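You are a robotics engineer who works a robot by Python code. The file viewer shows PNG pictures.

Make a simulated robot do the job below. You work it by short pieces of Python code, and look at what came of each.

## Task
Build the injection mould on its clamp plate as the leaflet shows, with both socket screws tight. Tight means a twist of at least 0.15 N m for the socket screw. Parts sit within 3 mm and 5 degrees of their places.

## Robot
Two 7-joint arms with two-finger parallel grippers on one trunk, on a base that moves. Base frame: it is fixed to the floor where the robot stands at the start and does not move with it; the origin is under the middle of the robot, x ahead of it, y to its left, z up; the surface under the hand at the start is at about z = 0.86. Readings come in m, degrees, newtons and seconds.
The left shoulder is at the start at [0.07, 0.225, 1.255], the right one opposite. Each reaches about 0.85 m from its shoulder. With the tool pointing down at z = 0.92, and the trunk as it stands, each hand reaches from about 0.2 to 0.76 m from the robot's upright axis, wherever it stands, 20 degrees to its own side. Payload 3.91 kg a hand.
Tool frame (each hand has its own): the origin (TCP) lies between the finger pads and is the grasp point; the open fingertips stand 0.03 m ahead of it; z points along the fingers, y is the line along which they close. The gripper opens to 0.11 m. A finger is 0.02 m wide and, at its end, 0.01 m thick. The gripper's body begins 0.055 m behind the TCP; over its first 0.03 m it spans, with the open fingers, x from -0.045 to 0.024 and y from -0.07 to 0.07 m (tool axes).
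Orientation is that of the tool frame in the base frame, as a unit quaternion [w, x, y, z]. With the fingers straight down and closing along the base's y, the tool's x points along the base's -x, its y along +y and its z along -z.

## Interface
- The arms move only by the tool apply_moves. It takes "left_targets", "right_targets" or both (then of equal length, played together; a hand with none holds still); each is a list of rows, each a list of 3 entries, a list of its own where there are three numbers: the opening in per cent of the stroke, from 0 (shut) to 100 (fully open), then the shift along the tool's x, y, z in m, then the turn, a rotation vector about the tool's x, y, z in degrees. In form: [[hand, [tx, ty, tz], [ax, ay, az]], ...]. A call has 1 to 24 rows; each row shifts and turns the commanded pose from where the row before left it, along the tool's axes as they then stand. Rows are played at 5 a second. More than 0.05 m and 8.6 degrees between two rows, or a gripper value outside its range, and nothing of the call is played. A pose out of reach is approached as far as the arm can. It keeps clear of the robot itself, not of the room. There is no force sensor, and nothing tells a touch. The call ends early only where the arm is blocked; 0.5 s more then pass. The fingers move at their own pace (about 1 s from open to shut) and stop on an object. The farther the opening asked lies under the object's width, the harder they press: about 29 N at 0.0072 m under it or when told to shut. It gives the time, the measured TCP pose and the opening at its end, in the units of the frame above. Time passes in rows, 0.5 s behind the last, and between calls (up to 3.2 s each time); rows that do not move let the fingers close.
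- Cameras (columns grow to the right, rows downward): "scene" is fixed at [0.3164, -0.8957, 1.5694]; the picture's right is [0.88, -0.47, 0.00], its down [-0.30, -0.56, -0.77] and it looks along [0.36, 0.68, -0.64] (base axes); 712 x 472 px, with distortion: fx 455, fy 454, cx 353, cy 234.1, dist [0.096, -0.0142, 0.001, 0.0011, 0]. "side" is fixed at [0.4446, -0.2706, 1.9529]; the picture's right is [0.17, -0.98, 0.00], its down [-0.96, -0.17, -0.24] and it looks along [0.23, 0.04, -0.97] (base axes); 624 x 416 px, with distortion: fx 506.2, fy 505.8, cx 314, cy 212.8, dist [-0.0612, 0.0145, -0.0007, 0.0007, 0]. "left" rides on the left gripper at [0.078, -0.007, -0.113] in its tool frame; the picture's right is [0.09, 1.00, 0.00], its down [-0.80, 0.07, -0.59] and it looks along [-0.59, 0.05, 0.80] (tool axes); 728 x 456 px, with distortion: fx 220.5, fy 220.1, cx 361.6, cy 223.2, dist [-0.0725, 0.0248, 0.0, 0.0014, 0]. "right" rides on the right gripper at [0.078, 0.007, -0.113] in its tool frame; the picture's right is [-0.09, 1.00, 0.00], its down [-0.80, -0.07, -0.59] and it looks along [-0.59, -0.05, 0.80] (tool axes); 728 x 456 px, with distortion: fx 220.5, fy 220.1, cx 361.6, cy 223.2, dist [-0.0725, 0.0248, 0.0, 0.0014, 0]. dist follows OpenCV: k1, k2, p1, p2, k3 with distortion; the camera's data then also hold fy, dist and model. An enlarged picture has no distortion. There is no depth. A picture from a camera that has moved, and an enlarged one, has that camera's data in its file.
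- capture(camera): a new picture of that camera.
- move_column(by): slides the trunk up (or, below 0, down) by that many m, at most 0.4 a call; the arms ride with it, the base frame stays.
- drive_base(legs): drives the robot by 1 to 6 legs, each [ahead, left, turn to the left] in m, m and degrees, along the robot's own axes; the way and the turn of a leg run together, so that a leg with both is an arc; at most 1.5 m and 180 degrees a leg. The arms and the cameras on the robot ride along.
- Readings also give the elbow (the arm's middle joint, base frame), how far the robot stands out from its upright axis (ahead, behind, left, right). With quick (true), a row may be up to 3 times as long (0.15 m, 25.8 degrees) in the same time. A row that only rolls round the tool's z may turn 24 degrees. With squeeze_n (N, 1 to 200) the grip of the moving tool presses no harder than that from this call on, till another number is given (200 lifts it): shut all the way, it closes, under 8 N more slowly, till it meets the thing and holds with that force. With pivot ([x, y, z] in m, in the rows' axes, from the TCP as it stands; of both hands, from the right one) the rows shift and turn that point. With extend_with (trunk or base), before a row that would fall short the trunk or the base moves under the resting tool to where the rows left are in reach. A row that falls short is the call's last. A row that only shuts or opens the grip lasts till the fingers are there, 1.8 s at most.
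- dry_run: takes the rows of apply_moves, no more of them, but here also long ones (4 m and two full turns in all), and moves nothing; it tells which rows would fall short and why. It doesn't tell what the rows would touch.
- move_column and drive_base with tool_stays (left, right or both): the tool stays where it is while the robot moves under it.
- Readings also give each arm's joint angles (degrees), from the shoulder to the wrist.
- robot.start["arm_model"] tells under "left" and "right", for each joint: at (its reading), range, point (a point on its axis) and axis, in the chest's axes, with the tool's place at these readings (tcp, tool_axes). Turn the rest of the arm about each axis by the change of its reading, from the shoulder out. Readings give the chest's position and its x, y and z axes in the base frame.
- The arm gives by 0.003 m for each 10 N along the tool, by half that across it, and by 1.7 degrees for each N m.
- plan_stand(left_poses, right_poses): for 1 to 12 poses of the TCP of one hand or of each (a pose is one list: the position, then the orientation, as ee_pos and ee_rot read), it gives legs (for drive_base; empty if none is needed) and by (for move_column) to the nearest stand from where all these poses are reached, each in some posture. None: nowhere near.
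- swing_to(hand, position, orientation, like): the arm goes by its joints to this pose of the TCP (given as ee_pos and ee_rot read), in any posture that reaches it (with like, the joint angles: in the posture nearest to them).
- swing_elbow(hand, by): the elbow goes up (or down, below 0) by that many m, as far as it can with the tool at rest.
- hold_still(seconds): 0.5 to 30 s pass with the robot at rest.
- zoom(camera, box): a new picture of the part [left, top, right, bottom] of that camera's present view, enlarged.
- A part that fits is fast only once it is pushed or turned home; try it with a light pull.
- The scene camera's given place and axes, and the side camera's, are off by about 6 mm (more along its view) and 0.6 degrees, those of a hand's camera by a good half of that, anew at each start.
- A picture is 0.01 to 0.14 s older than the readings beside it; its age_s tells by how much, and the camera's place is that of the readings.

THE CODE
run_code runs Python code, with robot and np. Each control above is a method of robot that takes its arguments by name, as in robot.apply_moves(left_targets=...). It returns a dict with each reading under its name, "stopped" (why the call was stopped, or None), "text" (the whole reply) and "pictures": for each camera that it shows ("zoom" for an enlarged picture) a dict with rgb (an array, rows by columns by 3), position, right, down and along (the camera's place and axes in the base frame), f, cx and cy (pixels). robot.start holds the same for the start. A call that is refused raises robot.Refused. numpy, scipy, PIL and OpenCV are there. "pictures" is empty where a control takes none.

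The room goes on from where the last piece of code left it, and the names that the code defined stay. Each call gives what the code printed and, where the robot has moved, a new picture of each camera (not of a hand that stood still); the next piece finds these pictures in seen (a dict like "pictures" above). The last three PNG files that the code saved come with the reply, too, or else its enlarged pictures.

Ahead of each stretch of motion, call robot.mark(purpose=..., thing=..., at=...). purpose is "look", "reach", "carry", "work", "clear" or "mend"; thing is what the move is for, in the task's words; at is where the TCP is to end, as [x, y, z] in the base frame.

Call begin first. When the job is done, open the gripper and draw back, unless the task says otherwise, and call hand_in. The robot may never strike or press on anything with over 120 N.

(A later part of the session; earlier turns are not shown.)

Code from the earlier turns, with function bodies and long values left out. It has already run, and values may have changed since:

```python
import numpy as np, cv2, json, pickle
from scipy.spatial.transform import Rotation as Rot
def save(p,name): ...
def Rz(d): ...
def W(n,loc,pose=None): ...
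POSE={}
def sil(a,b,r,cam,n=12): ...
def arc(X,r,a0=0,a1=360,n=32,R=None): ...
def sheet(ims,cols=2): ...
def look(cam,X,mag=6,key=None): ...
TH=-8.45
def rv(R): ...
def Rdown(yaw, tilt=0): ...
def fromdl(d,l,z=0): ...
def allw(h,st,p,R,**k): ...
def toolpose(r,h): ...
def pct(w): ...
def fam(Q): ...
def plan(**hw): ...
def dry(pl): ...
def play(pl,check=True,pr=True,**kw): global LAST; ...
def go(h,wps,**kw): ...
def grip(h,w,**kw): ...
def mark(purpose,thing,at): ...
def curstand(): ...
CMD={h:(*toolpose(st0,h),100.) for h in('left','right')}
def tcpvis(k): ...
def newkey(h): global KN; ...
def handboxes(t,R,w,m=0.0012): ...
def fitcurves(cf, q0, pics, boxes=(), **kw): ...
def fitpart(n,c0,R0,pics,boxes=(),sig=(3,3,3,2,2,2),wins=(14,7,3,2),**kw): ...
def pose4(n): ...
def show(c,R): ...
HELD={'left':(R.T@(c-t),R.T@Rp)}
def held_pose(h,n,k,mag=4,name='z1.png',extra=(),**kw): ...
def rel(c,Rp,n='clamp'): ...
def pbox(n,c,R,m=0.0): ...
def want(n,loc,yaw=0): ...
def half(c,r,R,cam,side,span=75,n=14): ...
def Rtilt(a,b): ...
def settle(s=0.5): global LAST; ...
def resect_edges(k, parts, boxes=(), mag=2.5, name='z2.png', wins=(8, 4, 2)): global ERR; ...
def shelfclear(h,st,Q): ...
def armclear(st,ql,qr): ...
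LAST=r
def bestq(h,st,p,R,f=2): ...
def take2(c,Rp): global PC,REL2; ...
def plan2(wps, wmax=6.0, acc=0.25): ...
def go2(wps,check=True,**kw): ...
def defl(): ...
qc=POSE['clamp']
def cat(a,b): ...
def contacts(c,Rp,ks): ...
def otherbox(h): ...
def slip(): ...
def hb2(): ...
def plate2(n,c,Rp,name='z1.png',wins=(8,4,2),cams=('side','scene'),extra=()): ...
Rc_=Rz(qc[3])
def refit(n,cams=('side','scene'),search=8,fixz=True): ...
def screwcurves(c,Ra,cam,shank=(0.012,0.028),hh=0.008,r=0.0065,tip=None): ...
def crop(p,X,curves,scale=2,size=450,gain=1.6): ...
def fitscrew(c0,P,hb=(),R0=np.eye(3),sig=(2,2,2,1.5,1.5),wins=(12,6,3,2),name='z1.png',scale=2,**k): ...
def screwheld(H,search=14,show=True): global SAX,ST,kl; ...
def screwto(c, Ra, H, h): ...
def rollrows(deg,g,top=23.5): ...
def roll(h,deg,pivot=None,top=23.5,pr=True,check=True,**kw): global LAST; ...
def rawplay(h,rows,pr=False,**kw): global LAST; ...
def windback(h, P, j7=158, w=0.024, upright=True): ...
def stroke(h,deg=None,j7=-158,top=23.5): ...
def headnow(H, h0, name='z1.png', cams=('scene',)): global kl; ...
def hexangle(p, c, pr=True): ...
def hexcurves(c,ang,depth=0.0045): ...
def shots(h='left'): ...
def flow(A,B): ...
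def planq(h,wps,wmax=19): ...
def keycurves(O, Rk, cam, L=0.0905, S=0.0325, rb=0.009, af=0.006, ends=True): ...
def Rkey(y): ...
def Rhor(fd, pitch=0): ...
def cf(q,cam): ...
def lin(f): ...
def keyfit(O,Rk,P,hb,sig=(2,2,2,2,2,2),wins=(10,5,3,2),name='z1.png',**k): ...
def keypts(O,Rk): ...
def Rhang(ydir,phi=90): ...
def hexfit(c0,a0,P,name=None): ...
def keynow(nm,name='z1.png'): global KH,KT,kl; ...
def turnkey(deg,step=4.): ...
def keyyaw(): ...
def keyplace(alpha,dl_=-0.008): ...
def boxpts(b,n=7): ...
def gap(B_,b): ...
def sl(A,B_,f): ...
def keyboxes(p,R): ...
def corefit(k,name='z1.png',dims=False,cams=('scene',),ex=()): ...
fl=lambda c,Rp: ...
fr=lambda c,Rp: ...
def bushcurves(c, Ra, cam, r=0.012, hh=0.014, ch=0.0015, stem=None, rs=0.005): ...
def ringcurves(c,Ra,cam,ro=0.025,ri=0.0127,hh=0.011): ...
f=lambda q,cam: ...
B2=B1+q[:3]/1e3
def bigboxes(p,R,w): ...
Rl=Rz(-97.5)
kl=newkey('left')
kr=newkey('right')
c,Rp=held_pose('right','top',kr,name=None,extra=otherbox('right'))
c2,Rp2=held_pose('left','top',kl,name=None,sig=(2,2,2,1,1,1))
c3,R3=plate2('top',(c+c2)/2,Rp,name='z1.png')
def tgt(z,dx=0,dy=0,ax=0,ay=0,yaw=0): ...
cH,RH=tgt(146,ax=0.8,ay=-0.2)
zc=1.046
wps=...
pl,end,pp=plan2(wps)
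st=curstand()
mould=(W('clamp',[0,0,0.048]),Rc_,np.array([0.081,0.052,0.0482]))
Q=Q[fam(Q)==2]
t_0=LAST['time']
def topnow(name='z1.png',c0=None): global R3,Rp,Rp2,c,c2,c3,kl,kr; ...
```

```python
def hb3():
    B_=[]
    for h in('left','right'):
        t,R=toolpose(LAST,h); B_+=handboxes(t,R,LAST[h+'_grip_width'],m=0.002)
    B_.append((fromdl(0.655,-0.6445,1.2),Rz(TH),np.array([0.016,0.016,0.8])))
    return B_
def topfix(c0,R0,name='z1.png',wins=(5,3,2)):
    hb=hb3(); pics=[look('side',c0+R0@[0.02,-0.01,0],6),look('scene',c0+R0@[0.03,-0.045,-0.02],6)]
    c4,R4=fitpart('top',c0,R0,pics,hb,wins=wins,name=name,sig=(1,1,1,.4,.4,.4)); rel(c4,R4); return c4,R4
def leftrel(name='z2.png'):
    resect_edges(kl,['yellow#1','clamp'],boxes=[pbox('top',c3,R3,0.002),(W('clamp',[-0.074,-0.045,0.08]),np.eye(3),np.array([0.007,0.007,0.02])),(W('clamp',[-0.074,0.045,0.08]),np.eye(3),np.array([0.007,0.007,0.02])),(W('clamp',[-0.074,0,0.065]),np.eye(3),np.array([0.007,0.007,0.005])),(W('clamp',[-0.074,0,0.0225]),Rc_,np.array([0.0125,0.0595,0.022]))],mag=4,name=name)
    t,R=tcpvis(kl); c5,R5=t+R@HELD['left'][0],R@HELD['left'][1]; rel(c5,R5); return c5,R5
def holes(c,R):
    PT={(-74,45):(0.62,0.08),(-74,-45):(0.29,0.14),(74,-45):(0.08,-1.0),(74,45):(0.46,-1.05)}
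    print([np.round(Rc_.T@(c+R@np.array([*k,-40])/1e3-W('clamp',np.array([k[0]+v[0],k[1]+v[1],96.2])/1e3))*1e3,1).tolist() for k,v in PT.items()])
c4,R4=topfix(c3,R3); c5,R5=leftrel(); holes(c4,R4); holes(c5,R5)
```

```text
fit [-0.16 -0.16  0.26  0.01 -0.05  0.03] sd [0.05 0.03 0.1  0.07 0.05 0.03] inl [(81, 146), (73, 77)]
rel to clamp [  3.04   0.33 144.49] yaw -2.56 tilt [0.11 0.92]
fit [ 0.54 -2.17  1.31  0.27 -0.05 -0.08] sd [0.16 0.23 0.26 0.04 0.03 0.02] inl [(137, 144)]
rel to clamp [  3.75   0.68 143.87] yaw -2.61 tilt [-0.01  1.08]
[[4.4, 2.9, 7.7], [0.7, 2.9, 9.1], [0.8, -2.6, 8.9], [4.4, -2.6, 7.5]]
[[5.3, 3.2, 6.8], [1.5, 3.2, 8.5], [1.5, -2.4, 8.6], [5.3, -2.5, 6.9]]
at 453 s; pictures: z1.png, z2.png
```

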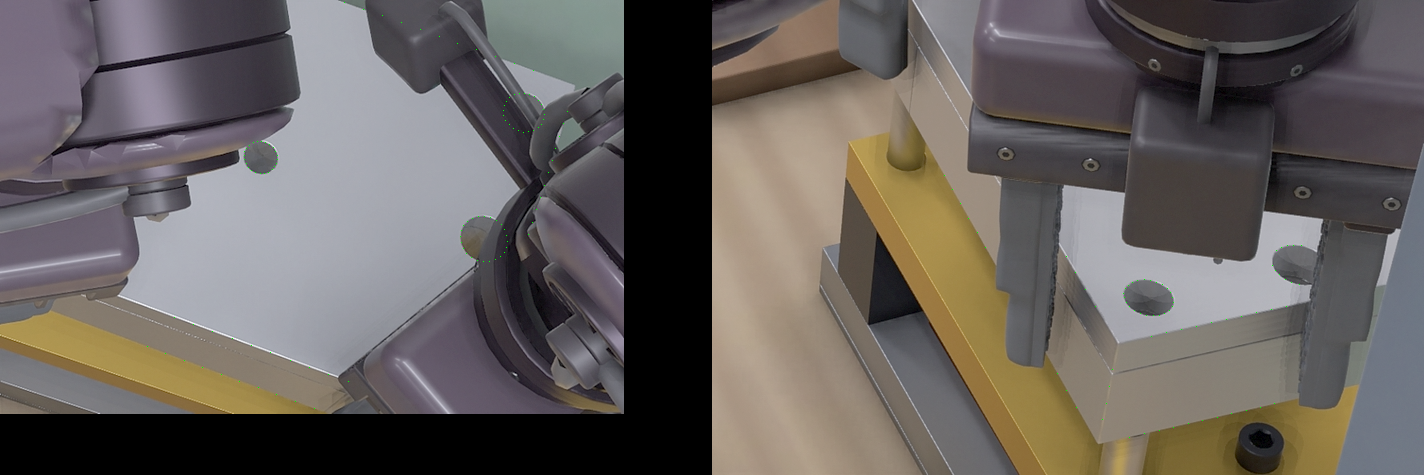

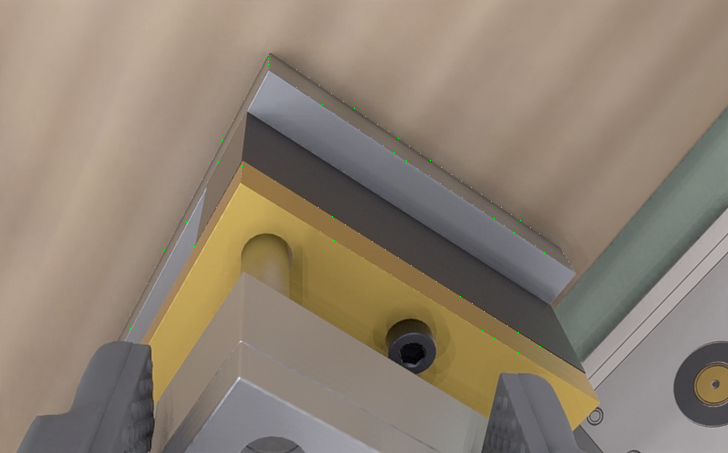

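```python
cm3=0.65*c4+0.35*c5; Rm3=Rot.from_matrix([R4,R5]).mean().as_matrix(); take2(cm3,Rm3)
H0={h:HELD[h] for h in HELD}; t_0=LAST['time']
t1,R1=tgt(140.6,dx=0.4,ax=0.4)
pl,end,pp=plan2([dict(p=t1,R=R1,v=0.003)],wmax=1.2); play(pl); take2(*end); settle(); defl()
def topall():
    global kl,kr,c,Rp,c2,Rp2,c3,R3,c4,R4,c5,R5,cm3,Rm3
    kl=newkey('left'); kr=newkey('right')
    c,Rp=held_pose('right','top',kr,name=None,extra=otherbox('right'),verbose=False); c2,Rp2=held_pose('left','top',kl,name=None,sig=(2,2,2,1,1,1),verbose=False); slip(); print('dt',LAST['time']-t_0); rel(c,Rp); rel(c2,Rp2)
    c3,R3=(c+c2)/2+[0,0,0.001],Rot.from_matrix([Rp,Rp2]).mean().as_matrix()
    c4,R4=topfix(c3,R3,wins=(10,5,3,2)); c3,R3=c4,R4; c5,R5=leftrel(); holes(c4,R4); holes(c5,R5)
    cm3=0.65*c4+0.35*c5; Rm3=Rot.from_matrix([R4,R5]).mean().as_matrix()
topall()
```

```text
6 rows left p [ 721.1 -373.4 1040.7] yaw -70.15 tilt [ 4.6  -2.81] w 66.6 | meas-cmd [ 2.8  9.  -6.3] [2.38 0.69 1.6 ] q [98, -2, -108, 60, -73, 12, 92]
right p [ 692.4 -530.8 1043. ] yaw -129.77 tilt [ 5.42 -0.25] w 65.9 | meas-cmd [ -3.5 -14.8  -6. ] [-1.63  0.95 -2.69] q [110, 32, -124, 87, -64, 14, -94]
t 454.3 base [0.1626, -0.2482, -8.4] chest [0.1699, -0.2513, 1.3218] stopped None
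left give (plate axes) [-9.39  1.4  -6.28] [-1.16  2.3   1.58]
right give (plate axes) [15.28 -0.96 -6.03] [-0.68 -1.78 -2.67]
held [ 746.68 -459.36 1033.01] yaw -99.59 tilt [-0.12  0.36] in tool [87.17 -6.61 13.92]
held [ 745.91 -459.11 1033.02] yaw -99.83 tilt [0.01 0.63] in tool [-88.38  -6.84  14.27]
left slip at the pad [-0.01  0.07  0.05] [ 0.36 -0.01  0.13]
right slip at the pad [-0.01 -0.03  0.06] [ 0.17 -0.31  0.34]
dt 2.1999999999999886
rel to clamp [  1.24   0.17 139.96] yaw -0.90 tilt [-0.34 -0.18]
rel to clamp [  1.11  -0.63 139.97] yaw -1.15 tilt [-0.63 -0.09]
fit [-0.82 -0.55 -0.14  0.42 -0.16 -0.07] sd [0.05 0.02 0.1  0.07 0.05 0.03] inl [(83, 147), (71, 89)]
rel to clamp [  1.84  -0.96 140.82] yaw -1.10 tilt [-0.04 -0.23]
fit [-0.24 -2.17  1.88  0.45  0.03  0.02] sd [0.16 0.23 0.26 0.04 0.03 0.02] inl [(134, 139)]
rel to clamp [  2.37  -0.68 140.54] yaw -1.12 tilt [-0.19  0.01]
[[2.1, 0.5, 4.8], [0.7, 0.5, 4.4], [0.9, -1.2, 4.5], [2.3, -1.2, 4.9]]
[[2.8, 0.7, 4.1], [1.3, 0.6, 4.1], [1.5, -1.1, 4.6], [2.9, -1.1, 4.6]]
at 455 s; pictures: scene, right, left, side, z1.png, z2.png
```

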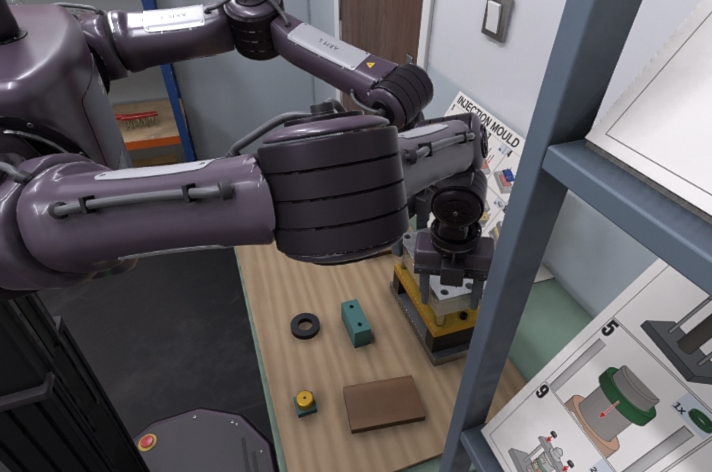

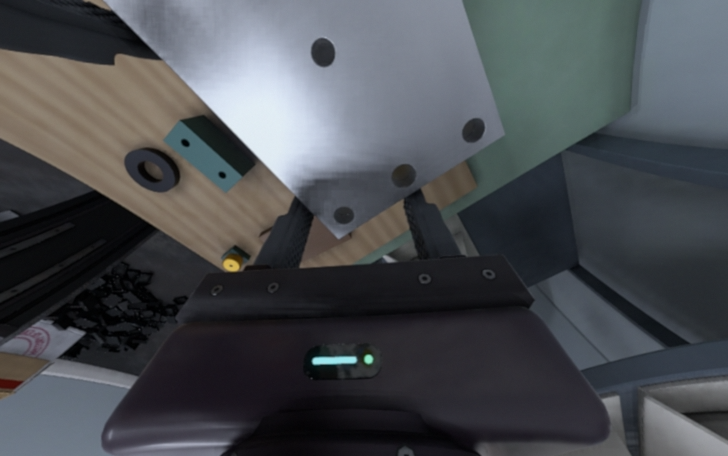

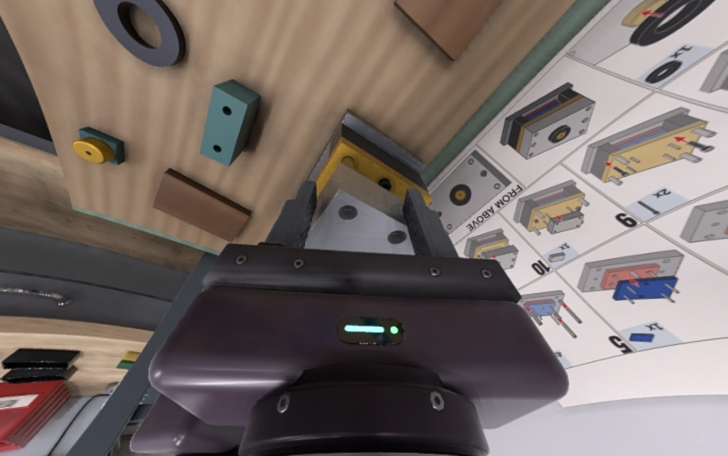

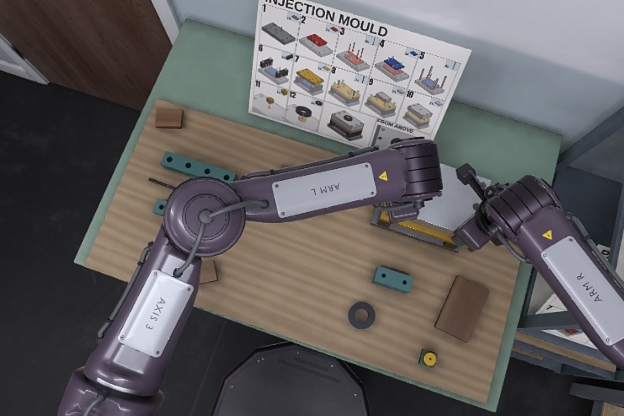

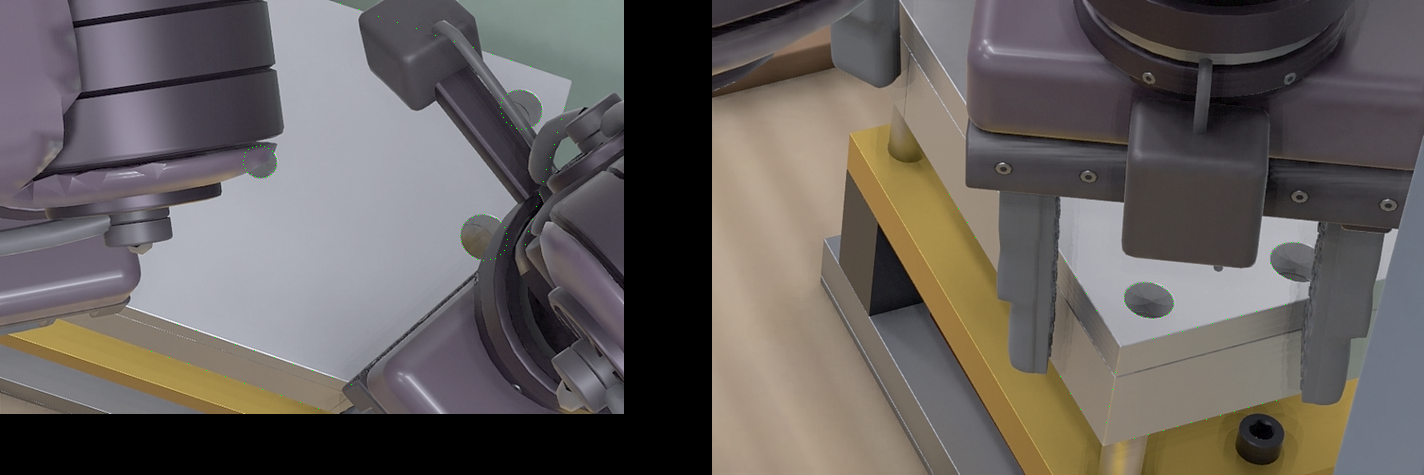

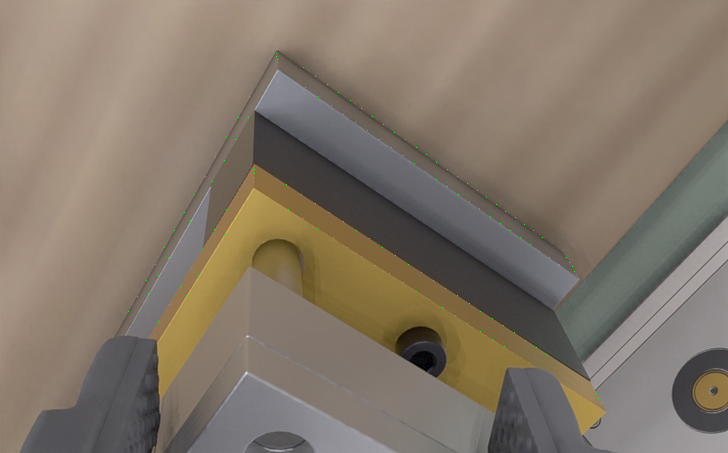

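```python
take2(cm3,Rm3); H0={h:HELD[h] for h in HELD}; t_0=LAST['time']
t1,R1=tgt(139,dx=-0.2,yaw=0.1); t2,_=tgt(134,dx=-0.2); t3,_=tgt(128,dx=-0.2)
go2([dict(p=t1,R=R1,v=0.0015),dict(p=t2,v=0.002),dict(p=t3,v=0.003)],wmax=1.0); settle(); defl(); topall()
```

```text
8 rows left p [ 720.9 -372.8 1029.7] yaw -69.31 tilt [ 4.37 -2.74] w 66.6 | meas-cmd [ 3.   8.3 -4.8] [2.25 0.9  1.63] q [97, -2, -108, 60, -73, 11, 93]
right p [ 694.6 -530.4 1029.3] yaw -128.90 tilt [5.32 0.  ] w 65.9 | meas-cmd [ -2.8 -15.5  -7. ] [-1.61  0.94 -2.58] q [109, 32, -124, 86, -62, 13, -95]
t 456.8 base [0.1626, -0.2482, -8.4] chest [0.17, -0.2515, 1.3218] stopped None
left give (plate axes) [-8.63  1.64 -4.87] [-1.04  1.98  1.63]
right give (plate axes) [15.67 -0.34 -6.96] [-0.68 -1.74 -2.58]
held [ 747.66 -456.31 1020.57] yaw -98.73 tilt [0.3  0.03] in tool [87.14 -6.53 13.66]
held [ 746.16 -458.01 1020.17] yaw -98.99 tilt [0.4  0.17] in tool [-88.45  -6.88  14.79]
left slip at the pad [-0.05  0.02  0.08] [0.13 0.41 0.06]
right slip at the pad [0.01 0.07 0.14] [ 0.49  0.02 -0.06]
dt 2.5
rel to clamp [ -1.93   0.68 127.52] yaw -0.05 tilt [-0.07  0.29]
rel to clamp [ -0.02  -0.54 127.12] yaw -0.30 tilt [-0.23  0.37]
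fit [-0.78 -0.6  -0.75  0.35 -0.2  -0.07] sd [0.05 0.02 0.1  0.07 0.05 0.03] inl [(79, 147), (59, 91)]
rel to clamp [ -0.26  -0.61 127.57] yaw -0.25 tilt [0.23 0.19]
fit [-0.14  0.09  2.61  0.18  0.02  0.02] sd [0.19 0.48 0.51 0.08 0.04 0.03] inl [(120, 124)]
rel to clamp [ -0.48  -0.72 129.2 ] yaw -0.28 tilt [-0.05  0.42]
[[-0.8, -0.5, -8.5], [-0.9, -0.6, -8.2], [-0.7, -0.1, -8.8], [-0.7, -0.0, -9.1]]
[[-0.8, -0.7, -7.4], [-1.0, -0.8, -6.7], [-0.7, -0.4, -6.6], [-0.7, -0.3, -7.3]]
at 457 s; pictures: scene, right, left, side, z1.png, z2.png
```

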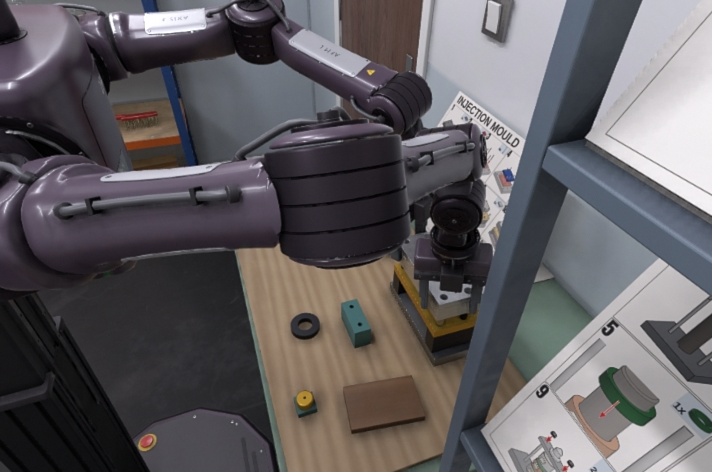

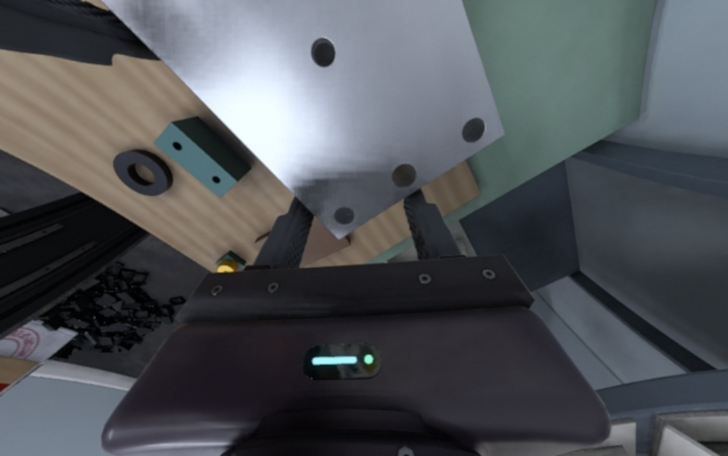

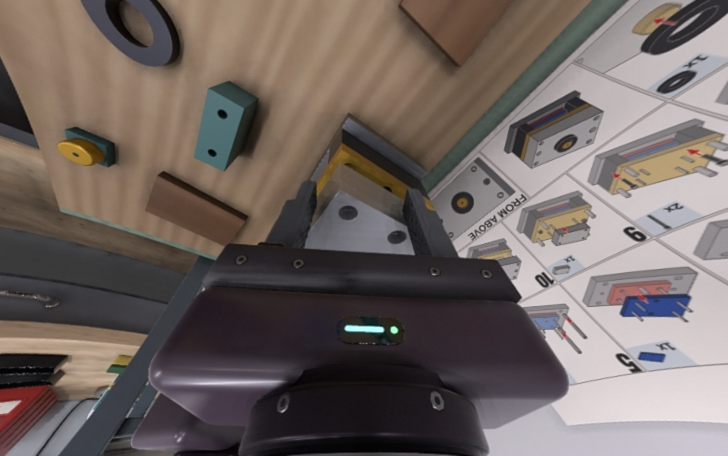

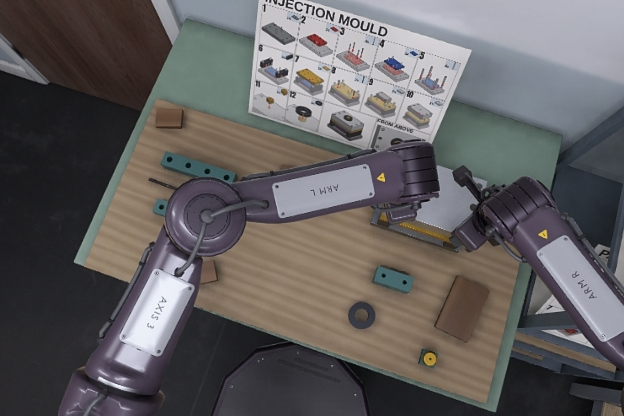

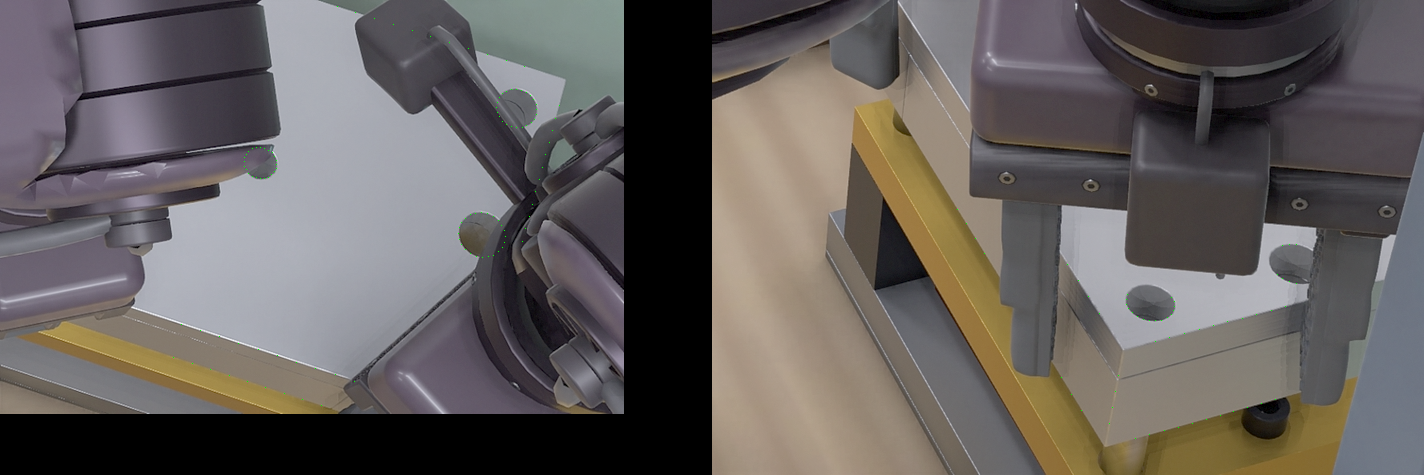

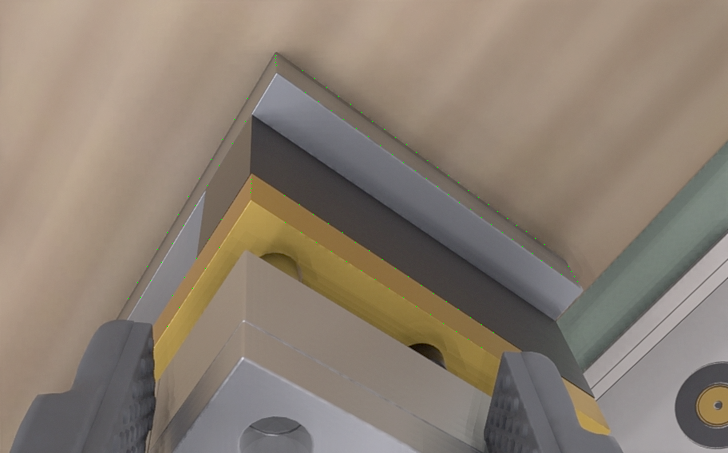

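```python
take2(cm3,Rm3); H0={h:HELD[h] for h in HELD}; t_0=LAST['time']
t1,R1=tgt(123,dx=0,dy=0.2,yaw=0.05); t2,_=tgt(106,dy=0.2); t3,_=tgt(95.5,dy=0.2)
go2([dict(p=t1,R=R1,v=0.003),dict(p=t2,v=0.005),dict(p=t3,v=0.0035)],wmax=1.0); settle(); defl(); topall()
```

```text
9 rows left p [ 720.5 -373.2 1002.2] yaw -69.26 tilt [ 5.45 -2.78] w 66.7 | meas-cmd [2.2 8.5 0.7] [2.31 0.11 1.89] q [94, -3, -110, 58, -70, 9, 93]
right p [ 694.7 -529.3 1002.6] yaw -128.82 tilt [ 5.99 -0.06] w 66.4 | meas-cmd [ -2.8 -13.8  -0.9] [-1.53  0.56 -2.43] q [106, 31, -127, 85, -59, 12, -95]
t 459.2 base [0.1626, -0.2482, -8.4] chest [0.1665, -0.2504, 1.3227] stopped None
left give (plate axes) [-8.85  0.71  0.59] [-0.32  2.06  1.89]
right give (plate axes) [14.09 -0.67 -1.01] [-0.31 -1.59 -2.43]
held [ 747.55 -458.52  993.95] yaw -98.77 tilt [0.11 0.05] in tool [87.07 -6.49 13.75]
held [ 746.64 -458.47  993.95] yaw -98.76 tilt [0.14 0.3 ] in tool [-88.66  -6.51  14.77]
left slip at the pad [-0.1   0.12  0.18] [ 0.77  0.27 -0.09]
right slip at the pad [-0.    0.15  0.14] [ 0.56 -0.27 -0.16]
dt 2.3999999999999773
rel to clamp [  0.28   0.91 100.9 ] yaw -0.09 tilt [-0.06  0.11]
rel to clamp [  0.36   0.   100.91] yaw -0.08 tilt [-0.32  0.09]
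fit [-0.89 -0.18 -0.4   0.45 -0.12  0.04] sd [0.05 0.02 0.1  0.07 0.05 0.03] inl [(83, 150), (57, 109)]
rel to clamp [  0.63  -0.39 101.51] yaw -0.04 tilt [0.27 0.05]
fit [-0.31 -0.43  1.89  0.21 -0.02 -0.09] sd [0.19 0.43 0.4  0.08 0.04 0.03] inl [(91, 95)]
rel to clamp [  0.58  -0.5  102.24] yaw -0.17 tilt [-0.11  0.1 ]
[[-0.2, -0.5, -34.4], [0.1, -0.5, -34.3], [0.3, 0.5, -35.0], [0.0, 0.6, -35.1]]
[[0.2, -0.4, -34.2], [0.2, -0.5, -34.0], [0.4, 0.2, -33.7], [0.3, 0.3, -33.9]]
at 460 s; pictures: scene, right, left, side, z1.png, z2.png
```

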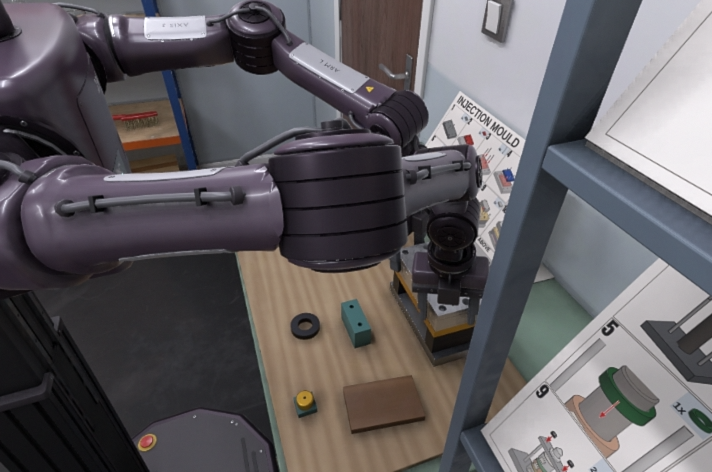

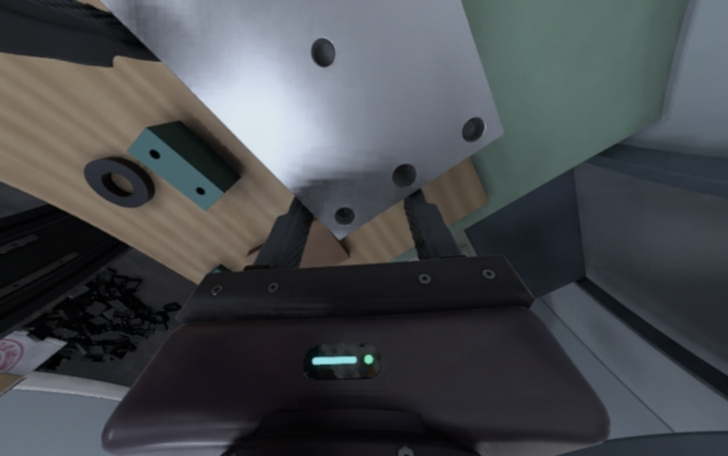

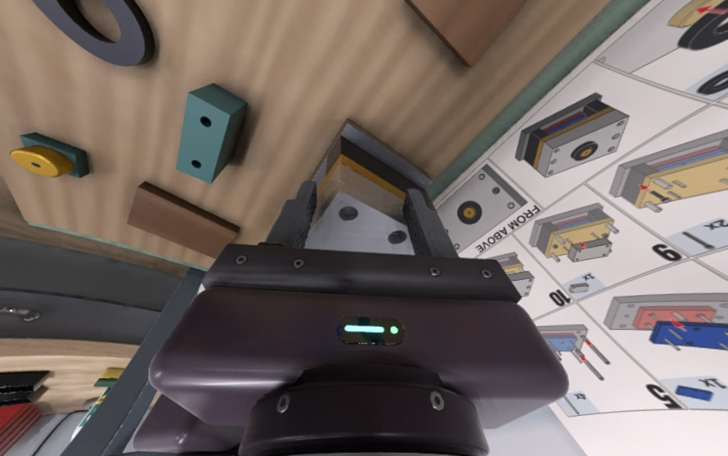

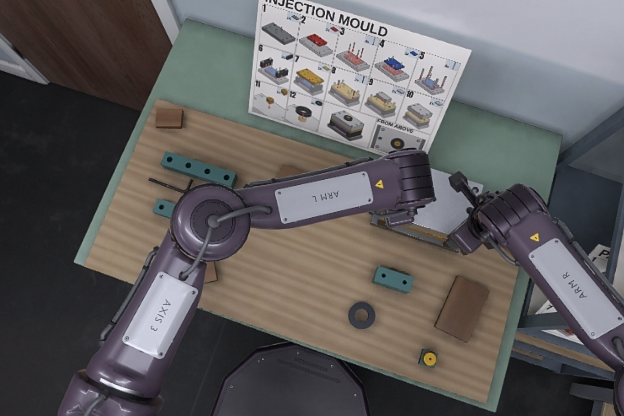

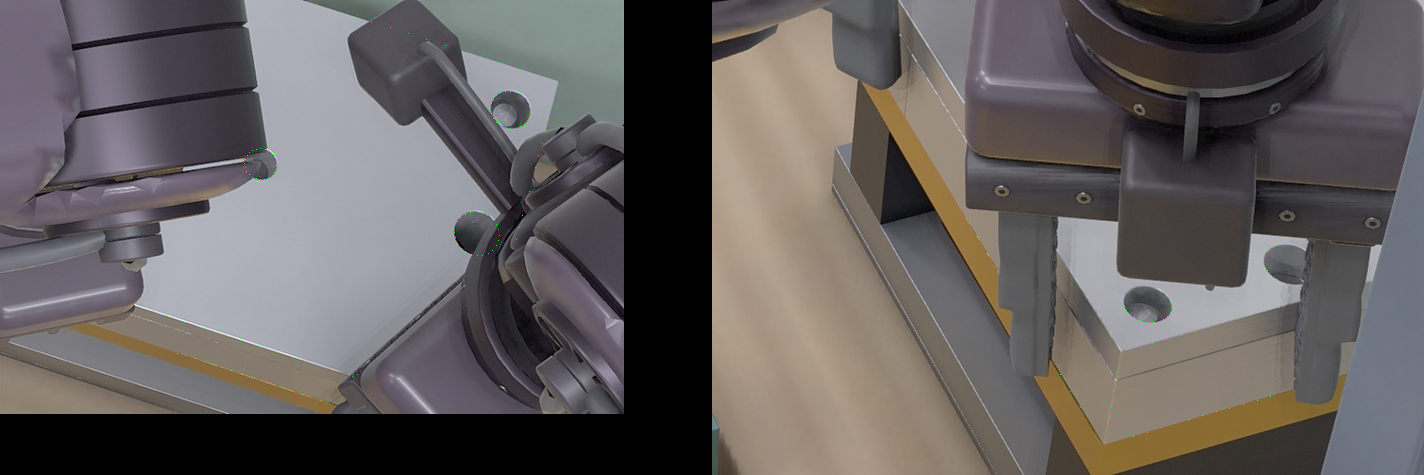

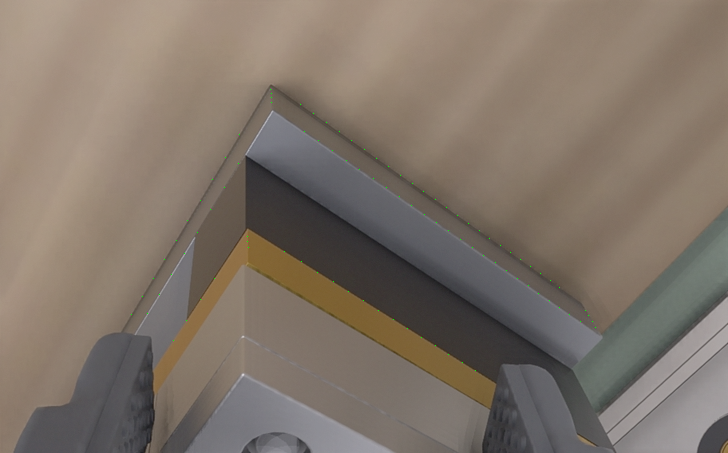

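```python
POSE['top#1']=np.r_[W('clamp',np.array([0.6,-0.4,101.3])/1e3),qc[3]-0.08]
ex=Rc_[:,0]; ey=Rc_[:,1]; L0,R0_=CMD['left'],CMD['right']
relp={h:[(s[0]+sg*ex*d+[0,0,0.0005],s[1],pct(0.079)) for d in (0.002,0.006,0.011,0.016)] for h,s,sg in (('left',L0,-1),('right',R0_,1))}
RB=Rdown(-134.5); pB=B2+[0,0,0.0312-0.0115]; pBh=pB+[0,0,0.028]
sv=dict(CMD)
for h in relp: CMD[h]=relp[h][-1]
pl_,pr_=CMD['left'][0],CMD['right'][0]; RL=Rdown(-80); pL=np.array([0.69,-0.16,1.05])
pl2=plan(left=[dict(p=pl_-ex*0.018-ey*0.008+[0,0,0.02],b=0.02,v=0.02),dict(p=(pl_+pL)/2+[0,0,0.02],b=0.05,R=RL),dict(p=pL)],
         right=[dict(p=pr_+ex*0.012-ey*0.015+[0,0,0.018],b=0.02,v=0.02),dict(p=pBh+[0.02,0,0.03],R=RB,g=pct(0.046),b=0.03),dict(p=pBh,v=0.02)])
CMD.update(sv); plx=cat(relp,pl2); st=curstand()
obs=[pbox('top',*pose4('top#1')),pbox('srack',*pose4('srack')),(B2-[0,0,0.013],np.eye(3),np.array([0.016,0.016,0.013]))]
for (p,R,g),(p2,R2,g2) in zip(plx['left'],plx['right']):
    BL=bigboxes(p+ex*0.0026,R,g*0.0011); BR=bigboxes(p2+ex*0.0026,R2,g2*0.0011); ql,ml=bestq('left',st,p,R); qr,mr=bestq('right',st,p2,R2)
    Q=allw('right',st,p2,R2); Q=Q[fam(Q)==2]
    print(np.round(p*1e3),np.round(p2*1e3),round(gap(BL,obs[0]),1),[round(gap(BR,o),1) for o in obs],round(ml),round(mr),round(1e3*shelfclear('right',st,Q).min()),np.round(qr))
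print(dry(plx))
```

```text
[ 719. -380. 1002.] [ 697. -517. 1004.] 0.0 [np.float64(0.0), np.float64(89.9), np.float64(209.9)] 20 24 40 [ 104.   32. -122.   85.  -60.   10.  -98.]
[ 719. -376. 1002.] [ 697. -521. 1004.] 0.0 [np.float64(0.0), np.float64(91.6), np.float64(209.3)] 20 24 38 [ 104.   33. -123.   85.  -60.   10.  -99.]
[ 720. -371. 1002.] [ 696. -526. 1004.] 0.6 [np.float64(0.0), np.float64(93.7), np.float64(208.6)] 21 24 36 [ 104.   33. -123.   85.  -60.   10.  -99.]
[ 721. -366. 1002.] [ 695. -531. 1004.] 5.6 [np.float64(3.5), np.float64(95.8), np.float64(207.9)] 22 24 34 [ 104.   34. -123.   85.  -60.   10. -100.]
[ 718. -357. 1011.] [ 687. -535. 1012.] 9.9 [np.float64(8.8), np.float64(98.0), np.float64(203.6)] 24 23 32 [ 106.   35. -124.   87.  -60.   11.  -99.]
[ 716. -344. 1021.] [ 673. -539. 1018.] 14.8 [np.float64(14.2), np.float64(96.8), np.float64(193.6)] 26 22 32 [ 106.   38. -122.   91.  -62.    9.  -99.]
[ 714. -334. 1026.] [ 644. -536. 1015.] 19.1 [np.float64(15.8), np.float64(84.0), np.float64(168.3)] 25 22 40 [ 108.   41. -124.   98.  -62.    7.  -95.]
[ 712. -318. 1030.] [ 604. -531. 1006.] 30.4 [np.float64(32.4), np.float64(74.3), np.float64(132.1)] 24 22 50 [ 109.   45. -125.  106.  -62.    5.  -90.]
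[ 710. -302. 1035.] [ 563. -525.  997.] 46.4 [np.float64(70.2), np.float64(71.6), np.float64(97.1)] 24 20 65 [ 108.   49. -124.  114.  -64.    1.  -85.]
[ 708. -286. 1039.] [ 522. -519.  989.] 63.9 [np.float64(102.5), np.float64(84.6), np.float64(67.2)] 22 20 83 [ 108.   51. -127.  121.  -64.   -3.  -80.]
[ 706. -271. 1042.] [ 486. -514.  980.] 80.5 [np.float64(131.4), np.float64(101.4), np.float64(52.3)] 22 17 98 [ 106.   54. -125.  127.  -66.   -6.  -77.]
[ 705. -261. 1044.] [ 465. -512.  971.] 91.7 [np.float64(148.6), np.float64(110.6), np.float64(43.0)] 22 15 102 [ 101.   57. -122.  129.  -68.  -10.  -75.]
[ 701. -235. 1047.] [ 458. -511.  965.] 117.3 [np.float64(154.4), np.float64(114.0), np.float64(37.5)] 21 14 104 [  99.   58. -122.  130.  -68.  -11.  -75.]
[ 696. -197. 1049.] [ 449. -511.  956.] 154.7 [np.float64(161.7), np.float64(118.7), np.float64(28.3)] 20 14 104 [  92.   60. -116.  130.  -70.  -15.  -76.]
[ 692. -171. 1050.] [ 444. -511.  949.] 179.5 [np.float64(165.6), np.float64(122.2), np.float64(20.9)] 20 14 104 [  89.   60. -115.  130.  -70.  -17.  -77.]
[ 690. -160. 1050.] [ 442. -511.  946.] 188.7 [np.float64(166.5), np.float64(123.8), np.float64(17.7)] 20 14 104 [  91.   60. -118.  130.  -68.  -17.  -77.]
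every row is in reach
at 460 s; pictures: scene, side
```

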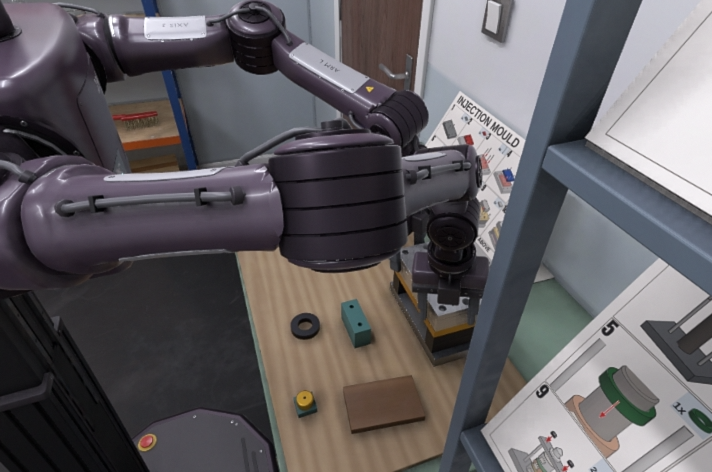

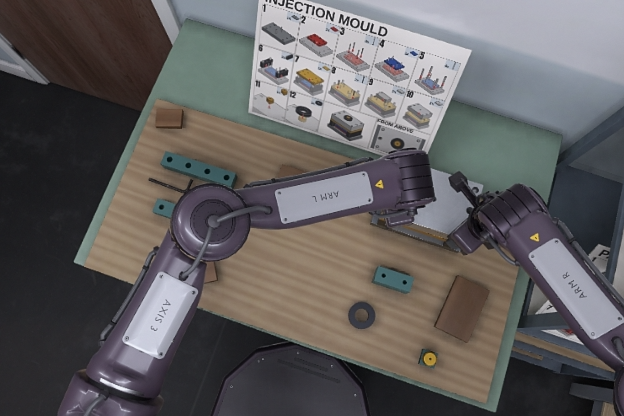

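```python
mark('clear','top plate',relp['right'][-1][0])
play(relp,check=False)
assert min(LAST['left_grip_width'],LAST['right_grip_width'])>0.074
mark('reach','sprue bush',pB)
play(pl2); settle()
refit('top#1',fixz=False); rel(*pose4('top#1')); refit('yellow#1',search=4) if 0 else None
kr=newkey('right'); t,R=tcpvis(kr); hb=handboxes(t,R,LAST['right_grip_width'])
BR_,BH_,BC_=0.0138,0.0141,0.0018
def bushfit(c0,P,hb,R0=np.eye(3),sig=(2,2,1,.3,.3),wins=(20,10,4,2),name='z1.png',stem=None,scale=2,**k):
    f=lambda q,cam:bushcurves(c0+q[:3]/1e3,Rtilt(q[3],q[4])@R0,cam,BR_,BH_,BC_,stem,**k)
    q=fitcurves(f,np.zeros(5),P,hb,wins=wins,sig=sig,ming=2); c=c0+q[:3]/1e3
    if name: save(sheet([crop(p,c-[0,0,0.01],f(q,p['position']),scale,480) for p in P],cols=3),name)
    return c,Rtilt(q[3],q[4])@R0
cb,_=bushfit(B2,[look('right',B2-[0,0,0.006],5,kr)],hb,sig=(2,2,0.2,.1,.1)); print('seen-known',(cb-B2)*1e3,'vis-cmd',(t-CMD['right'][0])*1e3,np.degrees(rv(R@CMD['right'][1].T)))
```

```text
4 rows left p [ 719.2 -366.9 1001.8] yaw -71.28 tilt [ 5.38 -5.25] w 78.8 | meas-cmd [-1.5 -1.  -0.2] [ 0.02  0.03 -0.19] q [94, 1, -109, 63, -68, 8, 92]
right p [ 696.7 -531.4 1003.4] yaw -126.46 tilt [6.75 1.85] w 79.2 | meas-cmd [ 1.6 -0.1 -0.6] [ 0.14 -0.24 -0.04] q [106, 32, -127, 85, -57, 12, -98]
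t 461.7 base [0.1626, -0.2482, -8.4] chest [0.1676, -0.2497, 1.3229] stopped None
12 rows left p [ 688.6 -161.3 1049. ] yaw -79.93 tilt [-0.09  0.07] w 78.8 | meas-cmd [-1.4 -1.3 -1. ] [0.07 0.09 0.07] q [110, 32, -120, 96, -70, 15, 80]
right p [ 442.8 -508.4  942.8] yaw -134.57 tilt [ 0.41 -0.08] w 46.1 | meas-cmd [ 1.2  2.4 -2.7] [-0.08 -0.41 -0.07] q [95, 58, -123, 130, -65, -16, -76]
t 465.3 base [0.1626, -0.2482, -8.4] chest [0.1667, -0.2488, 1.3221] stopped None
top#1 13 moved [ 0.84 -0.09 -0.32 -0.52] rms 0.07
rel to clamp [  0.57   0.45 100.98] yaw -0.60 tilt [0. 0.]
fit [ 0.56  0.14  0.03 -0.01 -0.01] sd [0.05 0.04 0.12 0.1  0.1 ] inl [(47, 72)]
seen-known [0.5638 0.1373 0.027 ] vis-cmd [ 1.0412  2.624  -1.2859] [ 0.084  -0.3904 -0.0275]
at 466 s; pictures: scene, right, left, side, z1.png
```

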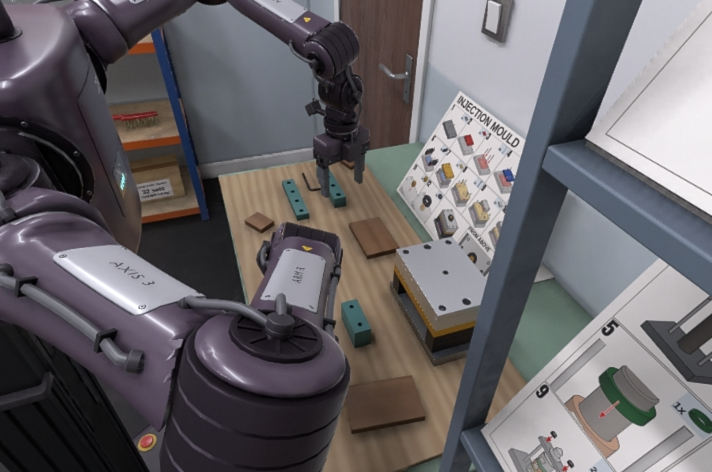

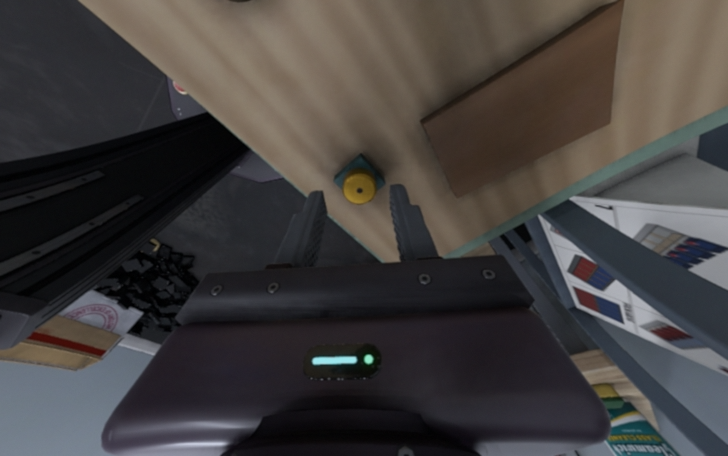

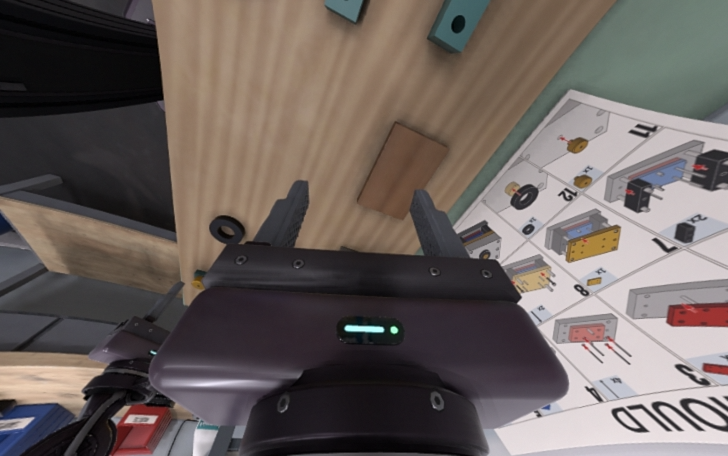

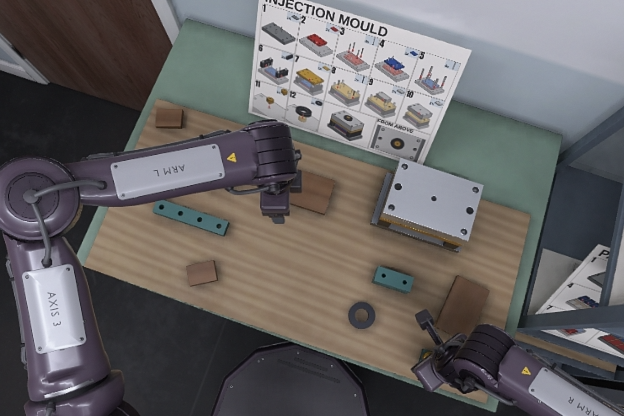

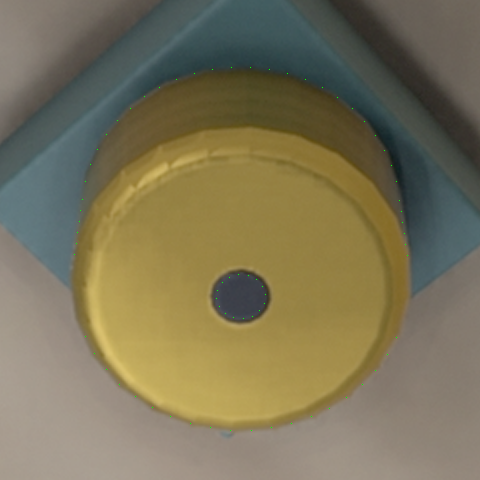

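```python
def bushcurves(c,Ra,cam,r=0.012,hh=0.014,ch=0.0015,stem=None,rs=0.005):
    z=Ra[:,2]; C=[arc(c,0.0024,R=Ra,n=16),half(c-z*ch,r,Ra,cam,'far',70,20),half(c-z*hh,r,Ra,cam,'near',75,24)]+sil(c-z*(ch+0.001),c-z*(hh-0.001),r,cam,6)
    if stem: C+=sil(c-z*stem[0],c-z*stem[1],rs,cam,8)
    return C
cb,_=bushfit(B2,[look('right',B2-[0,0,0.006],5,kr)],hb,sig=(2,2,0.2,.1,.1),name=None)
p,R0,g=CMD['right']; e=t-(cb-B2)*[1,1,0]-p; CMD['right']=(p+0.75*e,Rot.from_rotvec(0.3*rv(R@R0.T)).as_matrix()@R0,g)
go('right',[dict(p=pB+[0,0,0.012],R=RB,g=pct(0.040),v=0.012,b=0.004),dict(p=pB,g=pct(0.038),v=0.008)],pr=False)
grip('right',0.0)
kr=newkey('right'); t,R=tcpvis(kr); hb=handboxes(t,R,LAST['right_grip_width'],m=0.0005)
cb,Rb_=bushfit(B2,[look('right',B2-[0,0,0.006],5,kr)],hb,sig=(2,2,0.5,.3,.3),name='z2.png'); BT=R.T@(cb-t); print('in tool',BT*1e3,(cb-B2)*1e3)
```

```text
fit [ 0.54  0.15  0.03 -0.01 -0.01] sd [0.05 0.04 0.12 0.09 0.09] inl [(65, 72)]
1 rows right p [ 441.7 -511.6  917.7] yaw -134.61 tilt [0.17 0.19] w 26.6 | meas-cmd [ 0.1 -0.8  0.2] [ 0.19 -0.17 -0.11] q [91, 56, -124, 126, -61, -19, -79]
t 467.5 base [0.1626, -0.2482, -8.4] chest [0.1667, -0.2489, 1.3221] stopped None
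fit [ 2.72 -0.22 -0.13  0.33 -0.29] sd [0.06 0.05 0.12 0.16 0.17] inl [(50, 59)]
in tool [-0.4597 -0.1894 19.6821] [ 2.7232 -0.2225 -0.1265]
at 468 s; pictures: scene, right, side, z2.png
```

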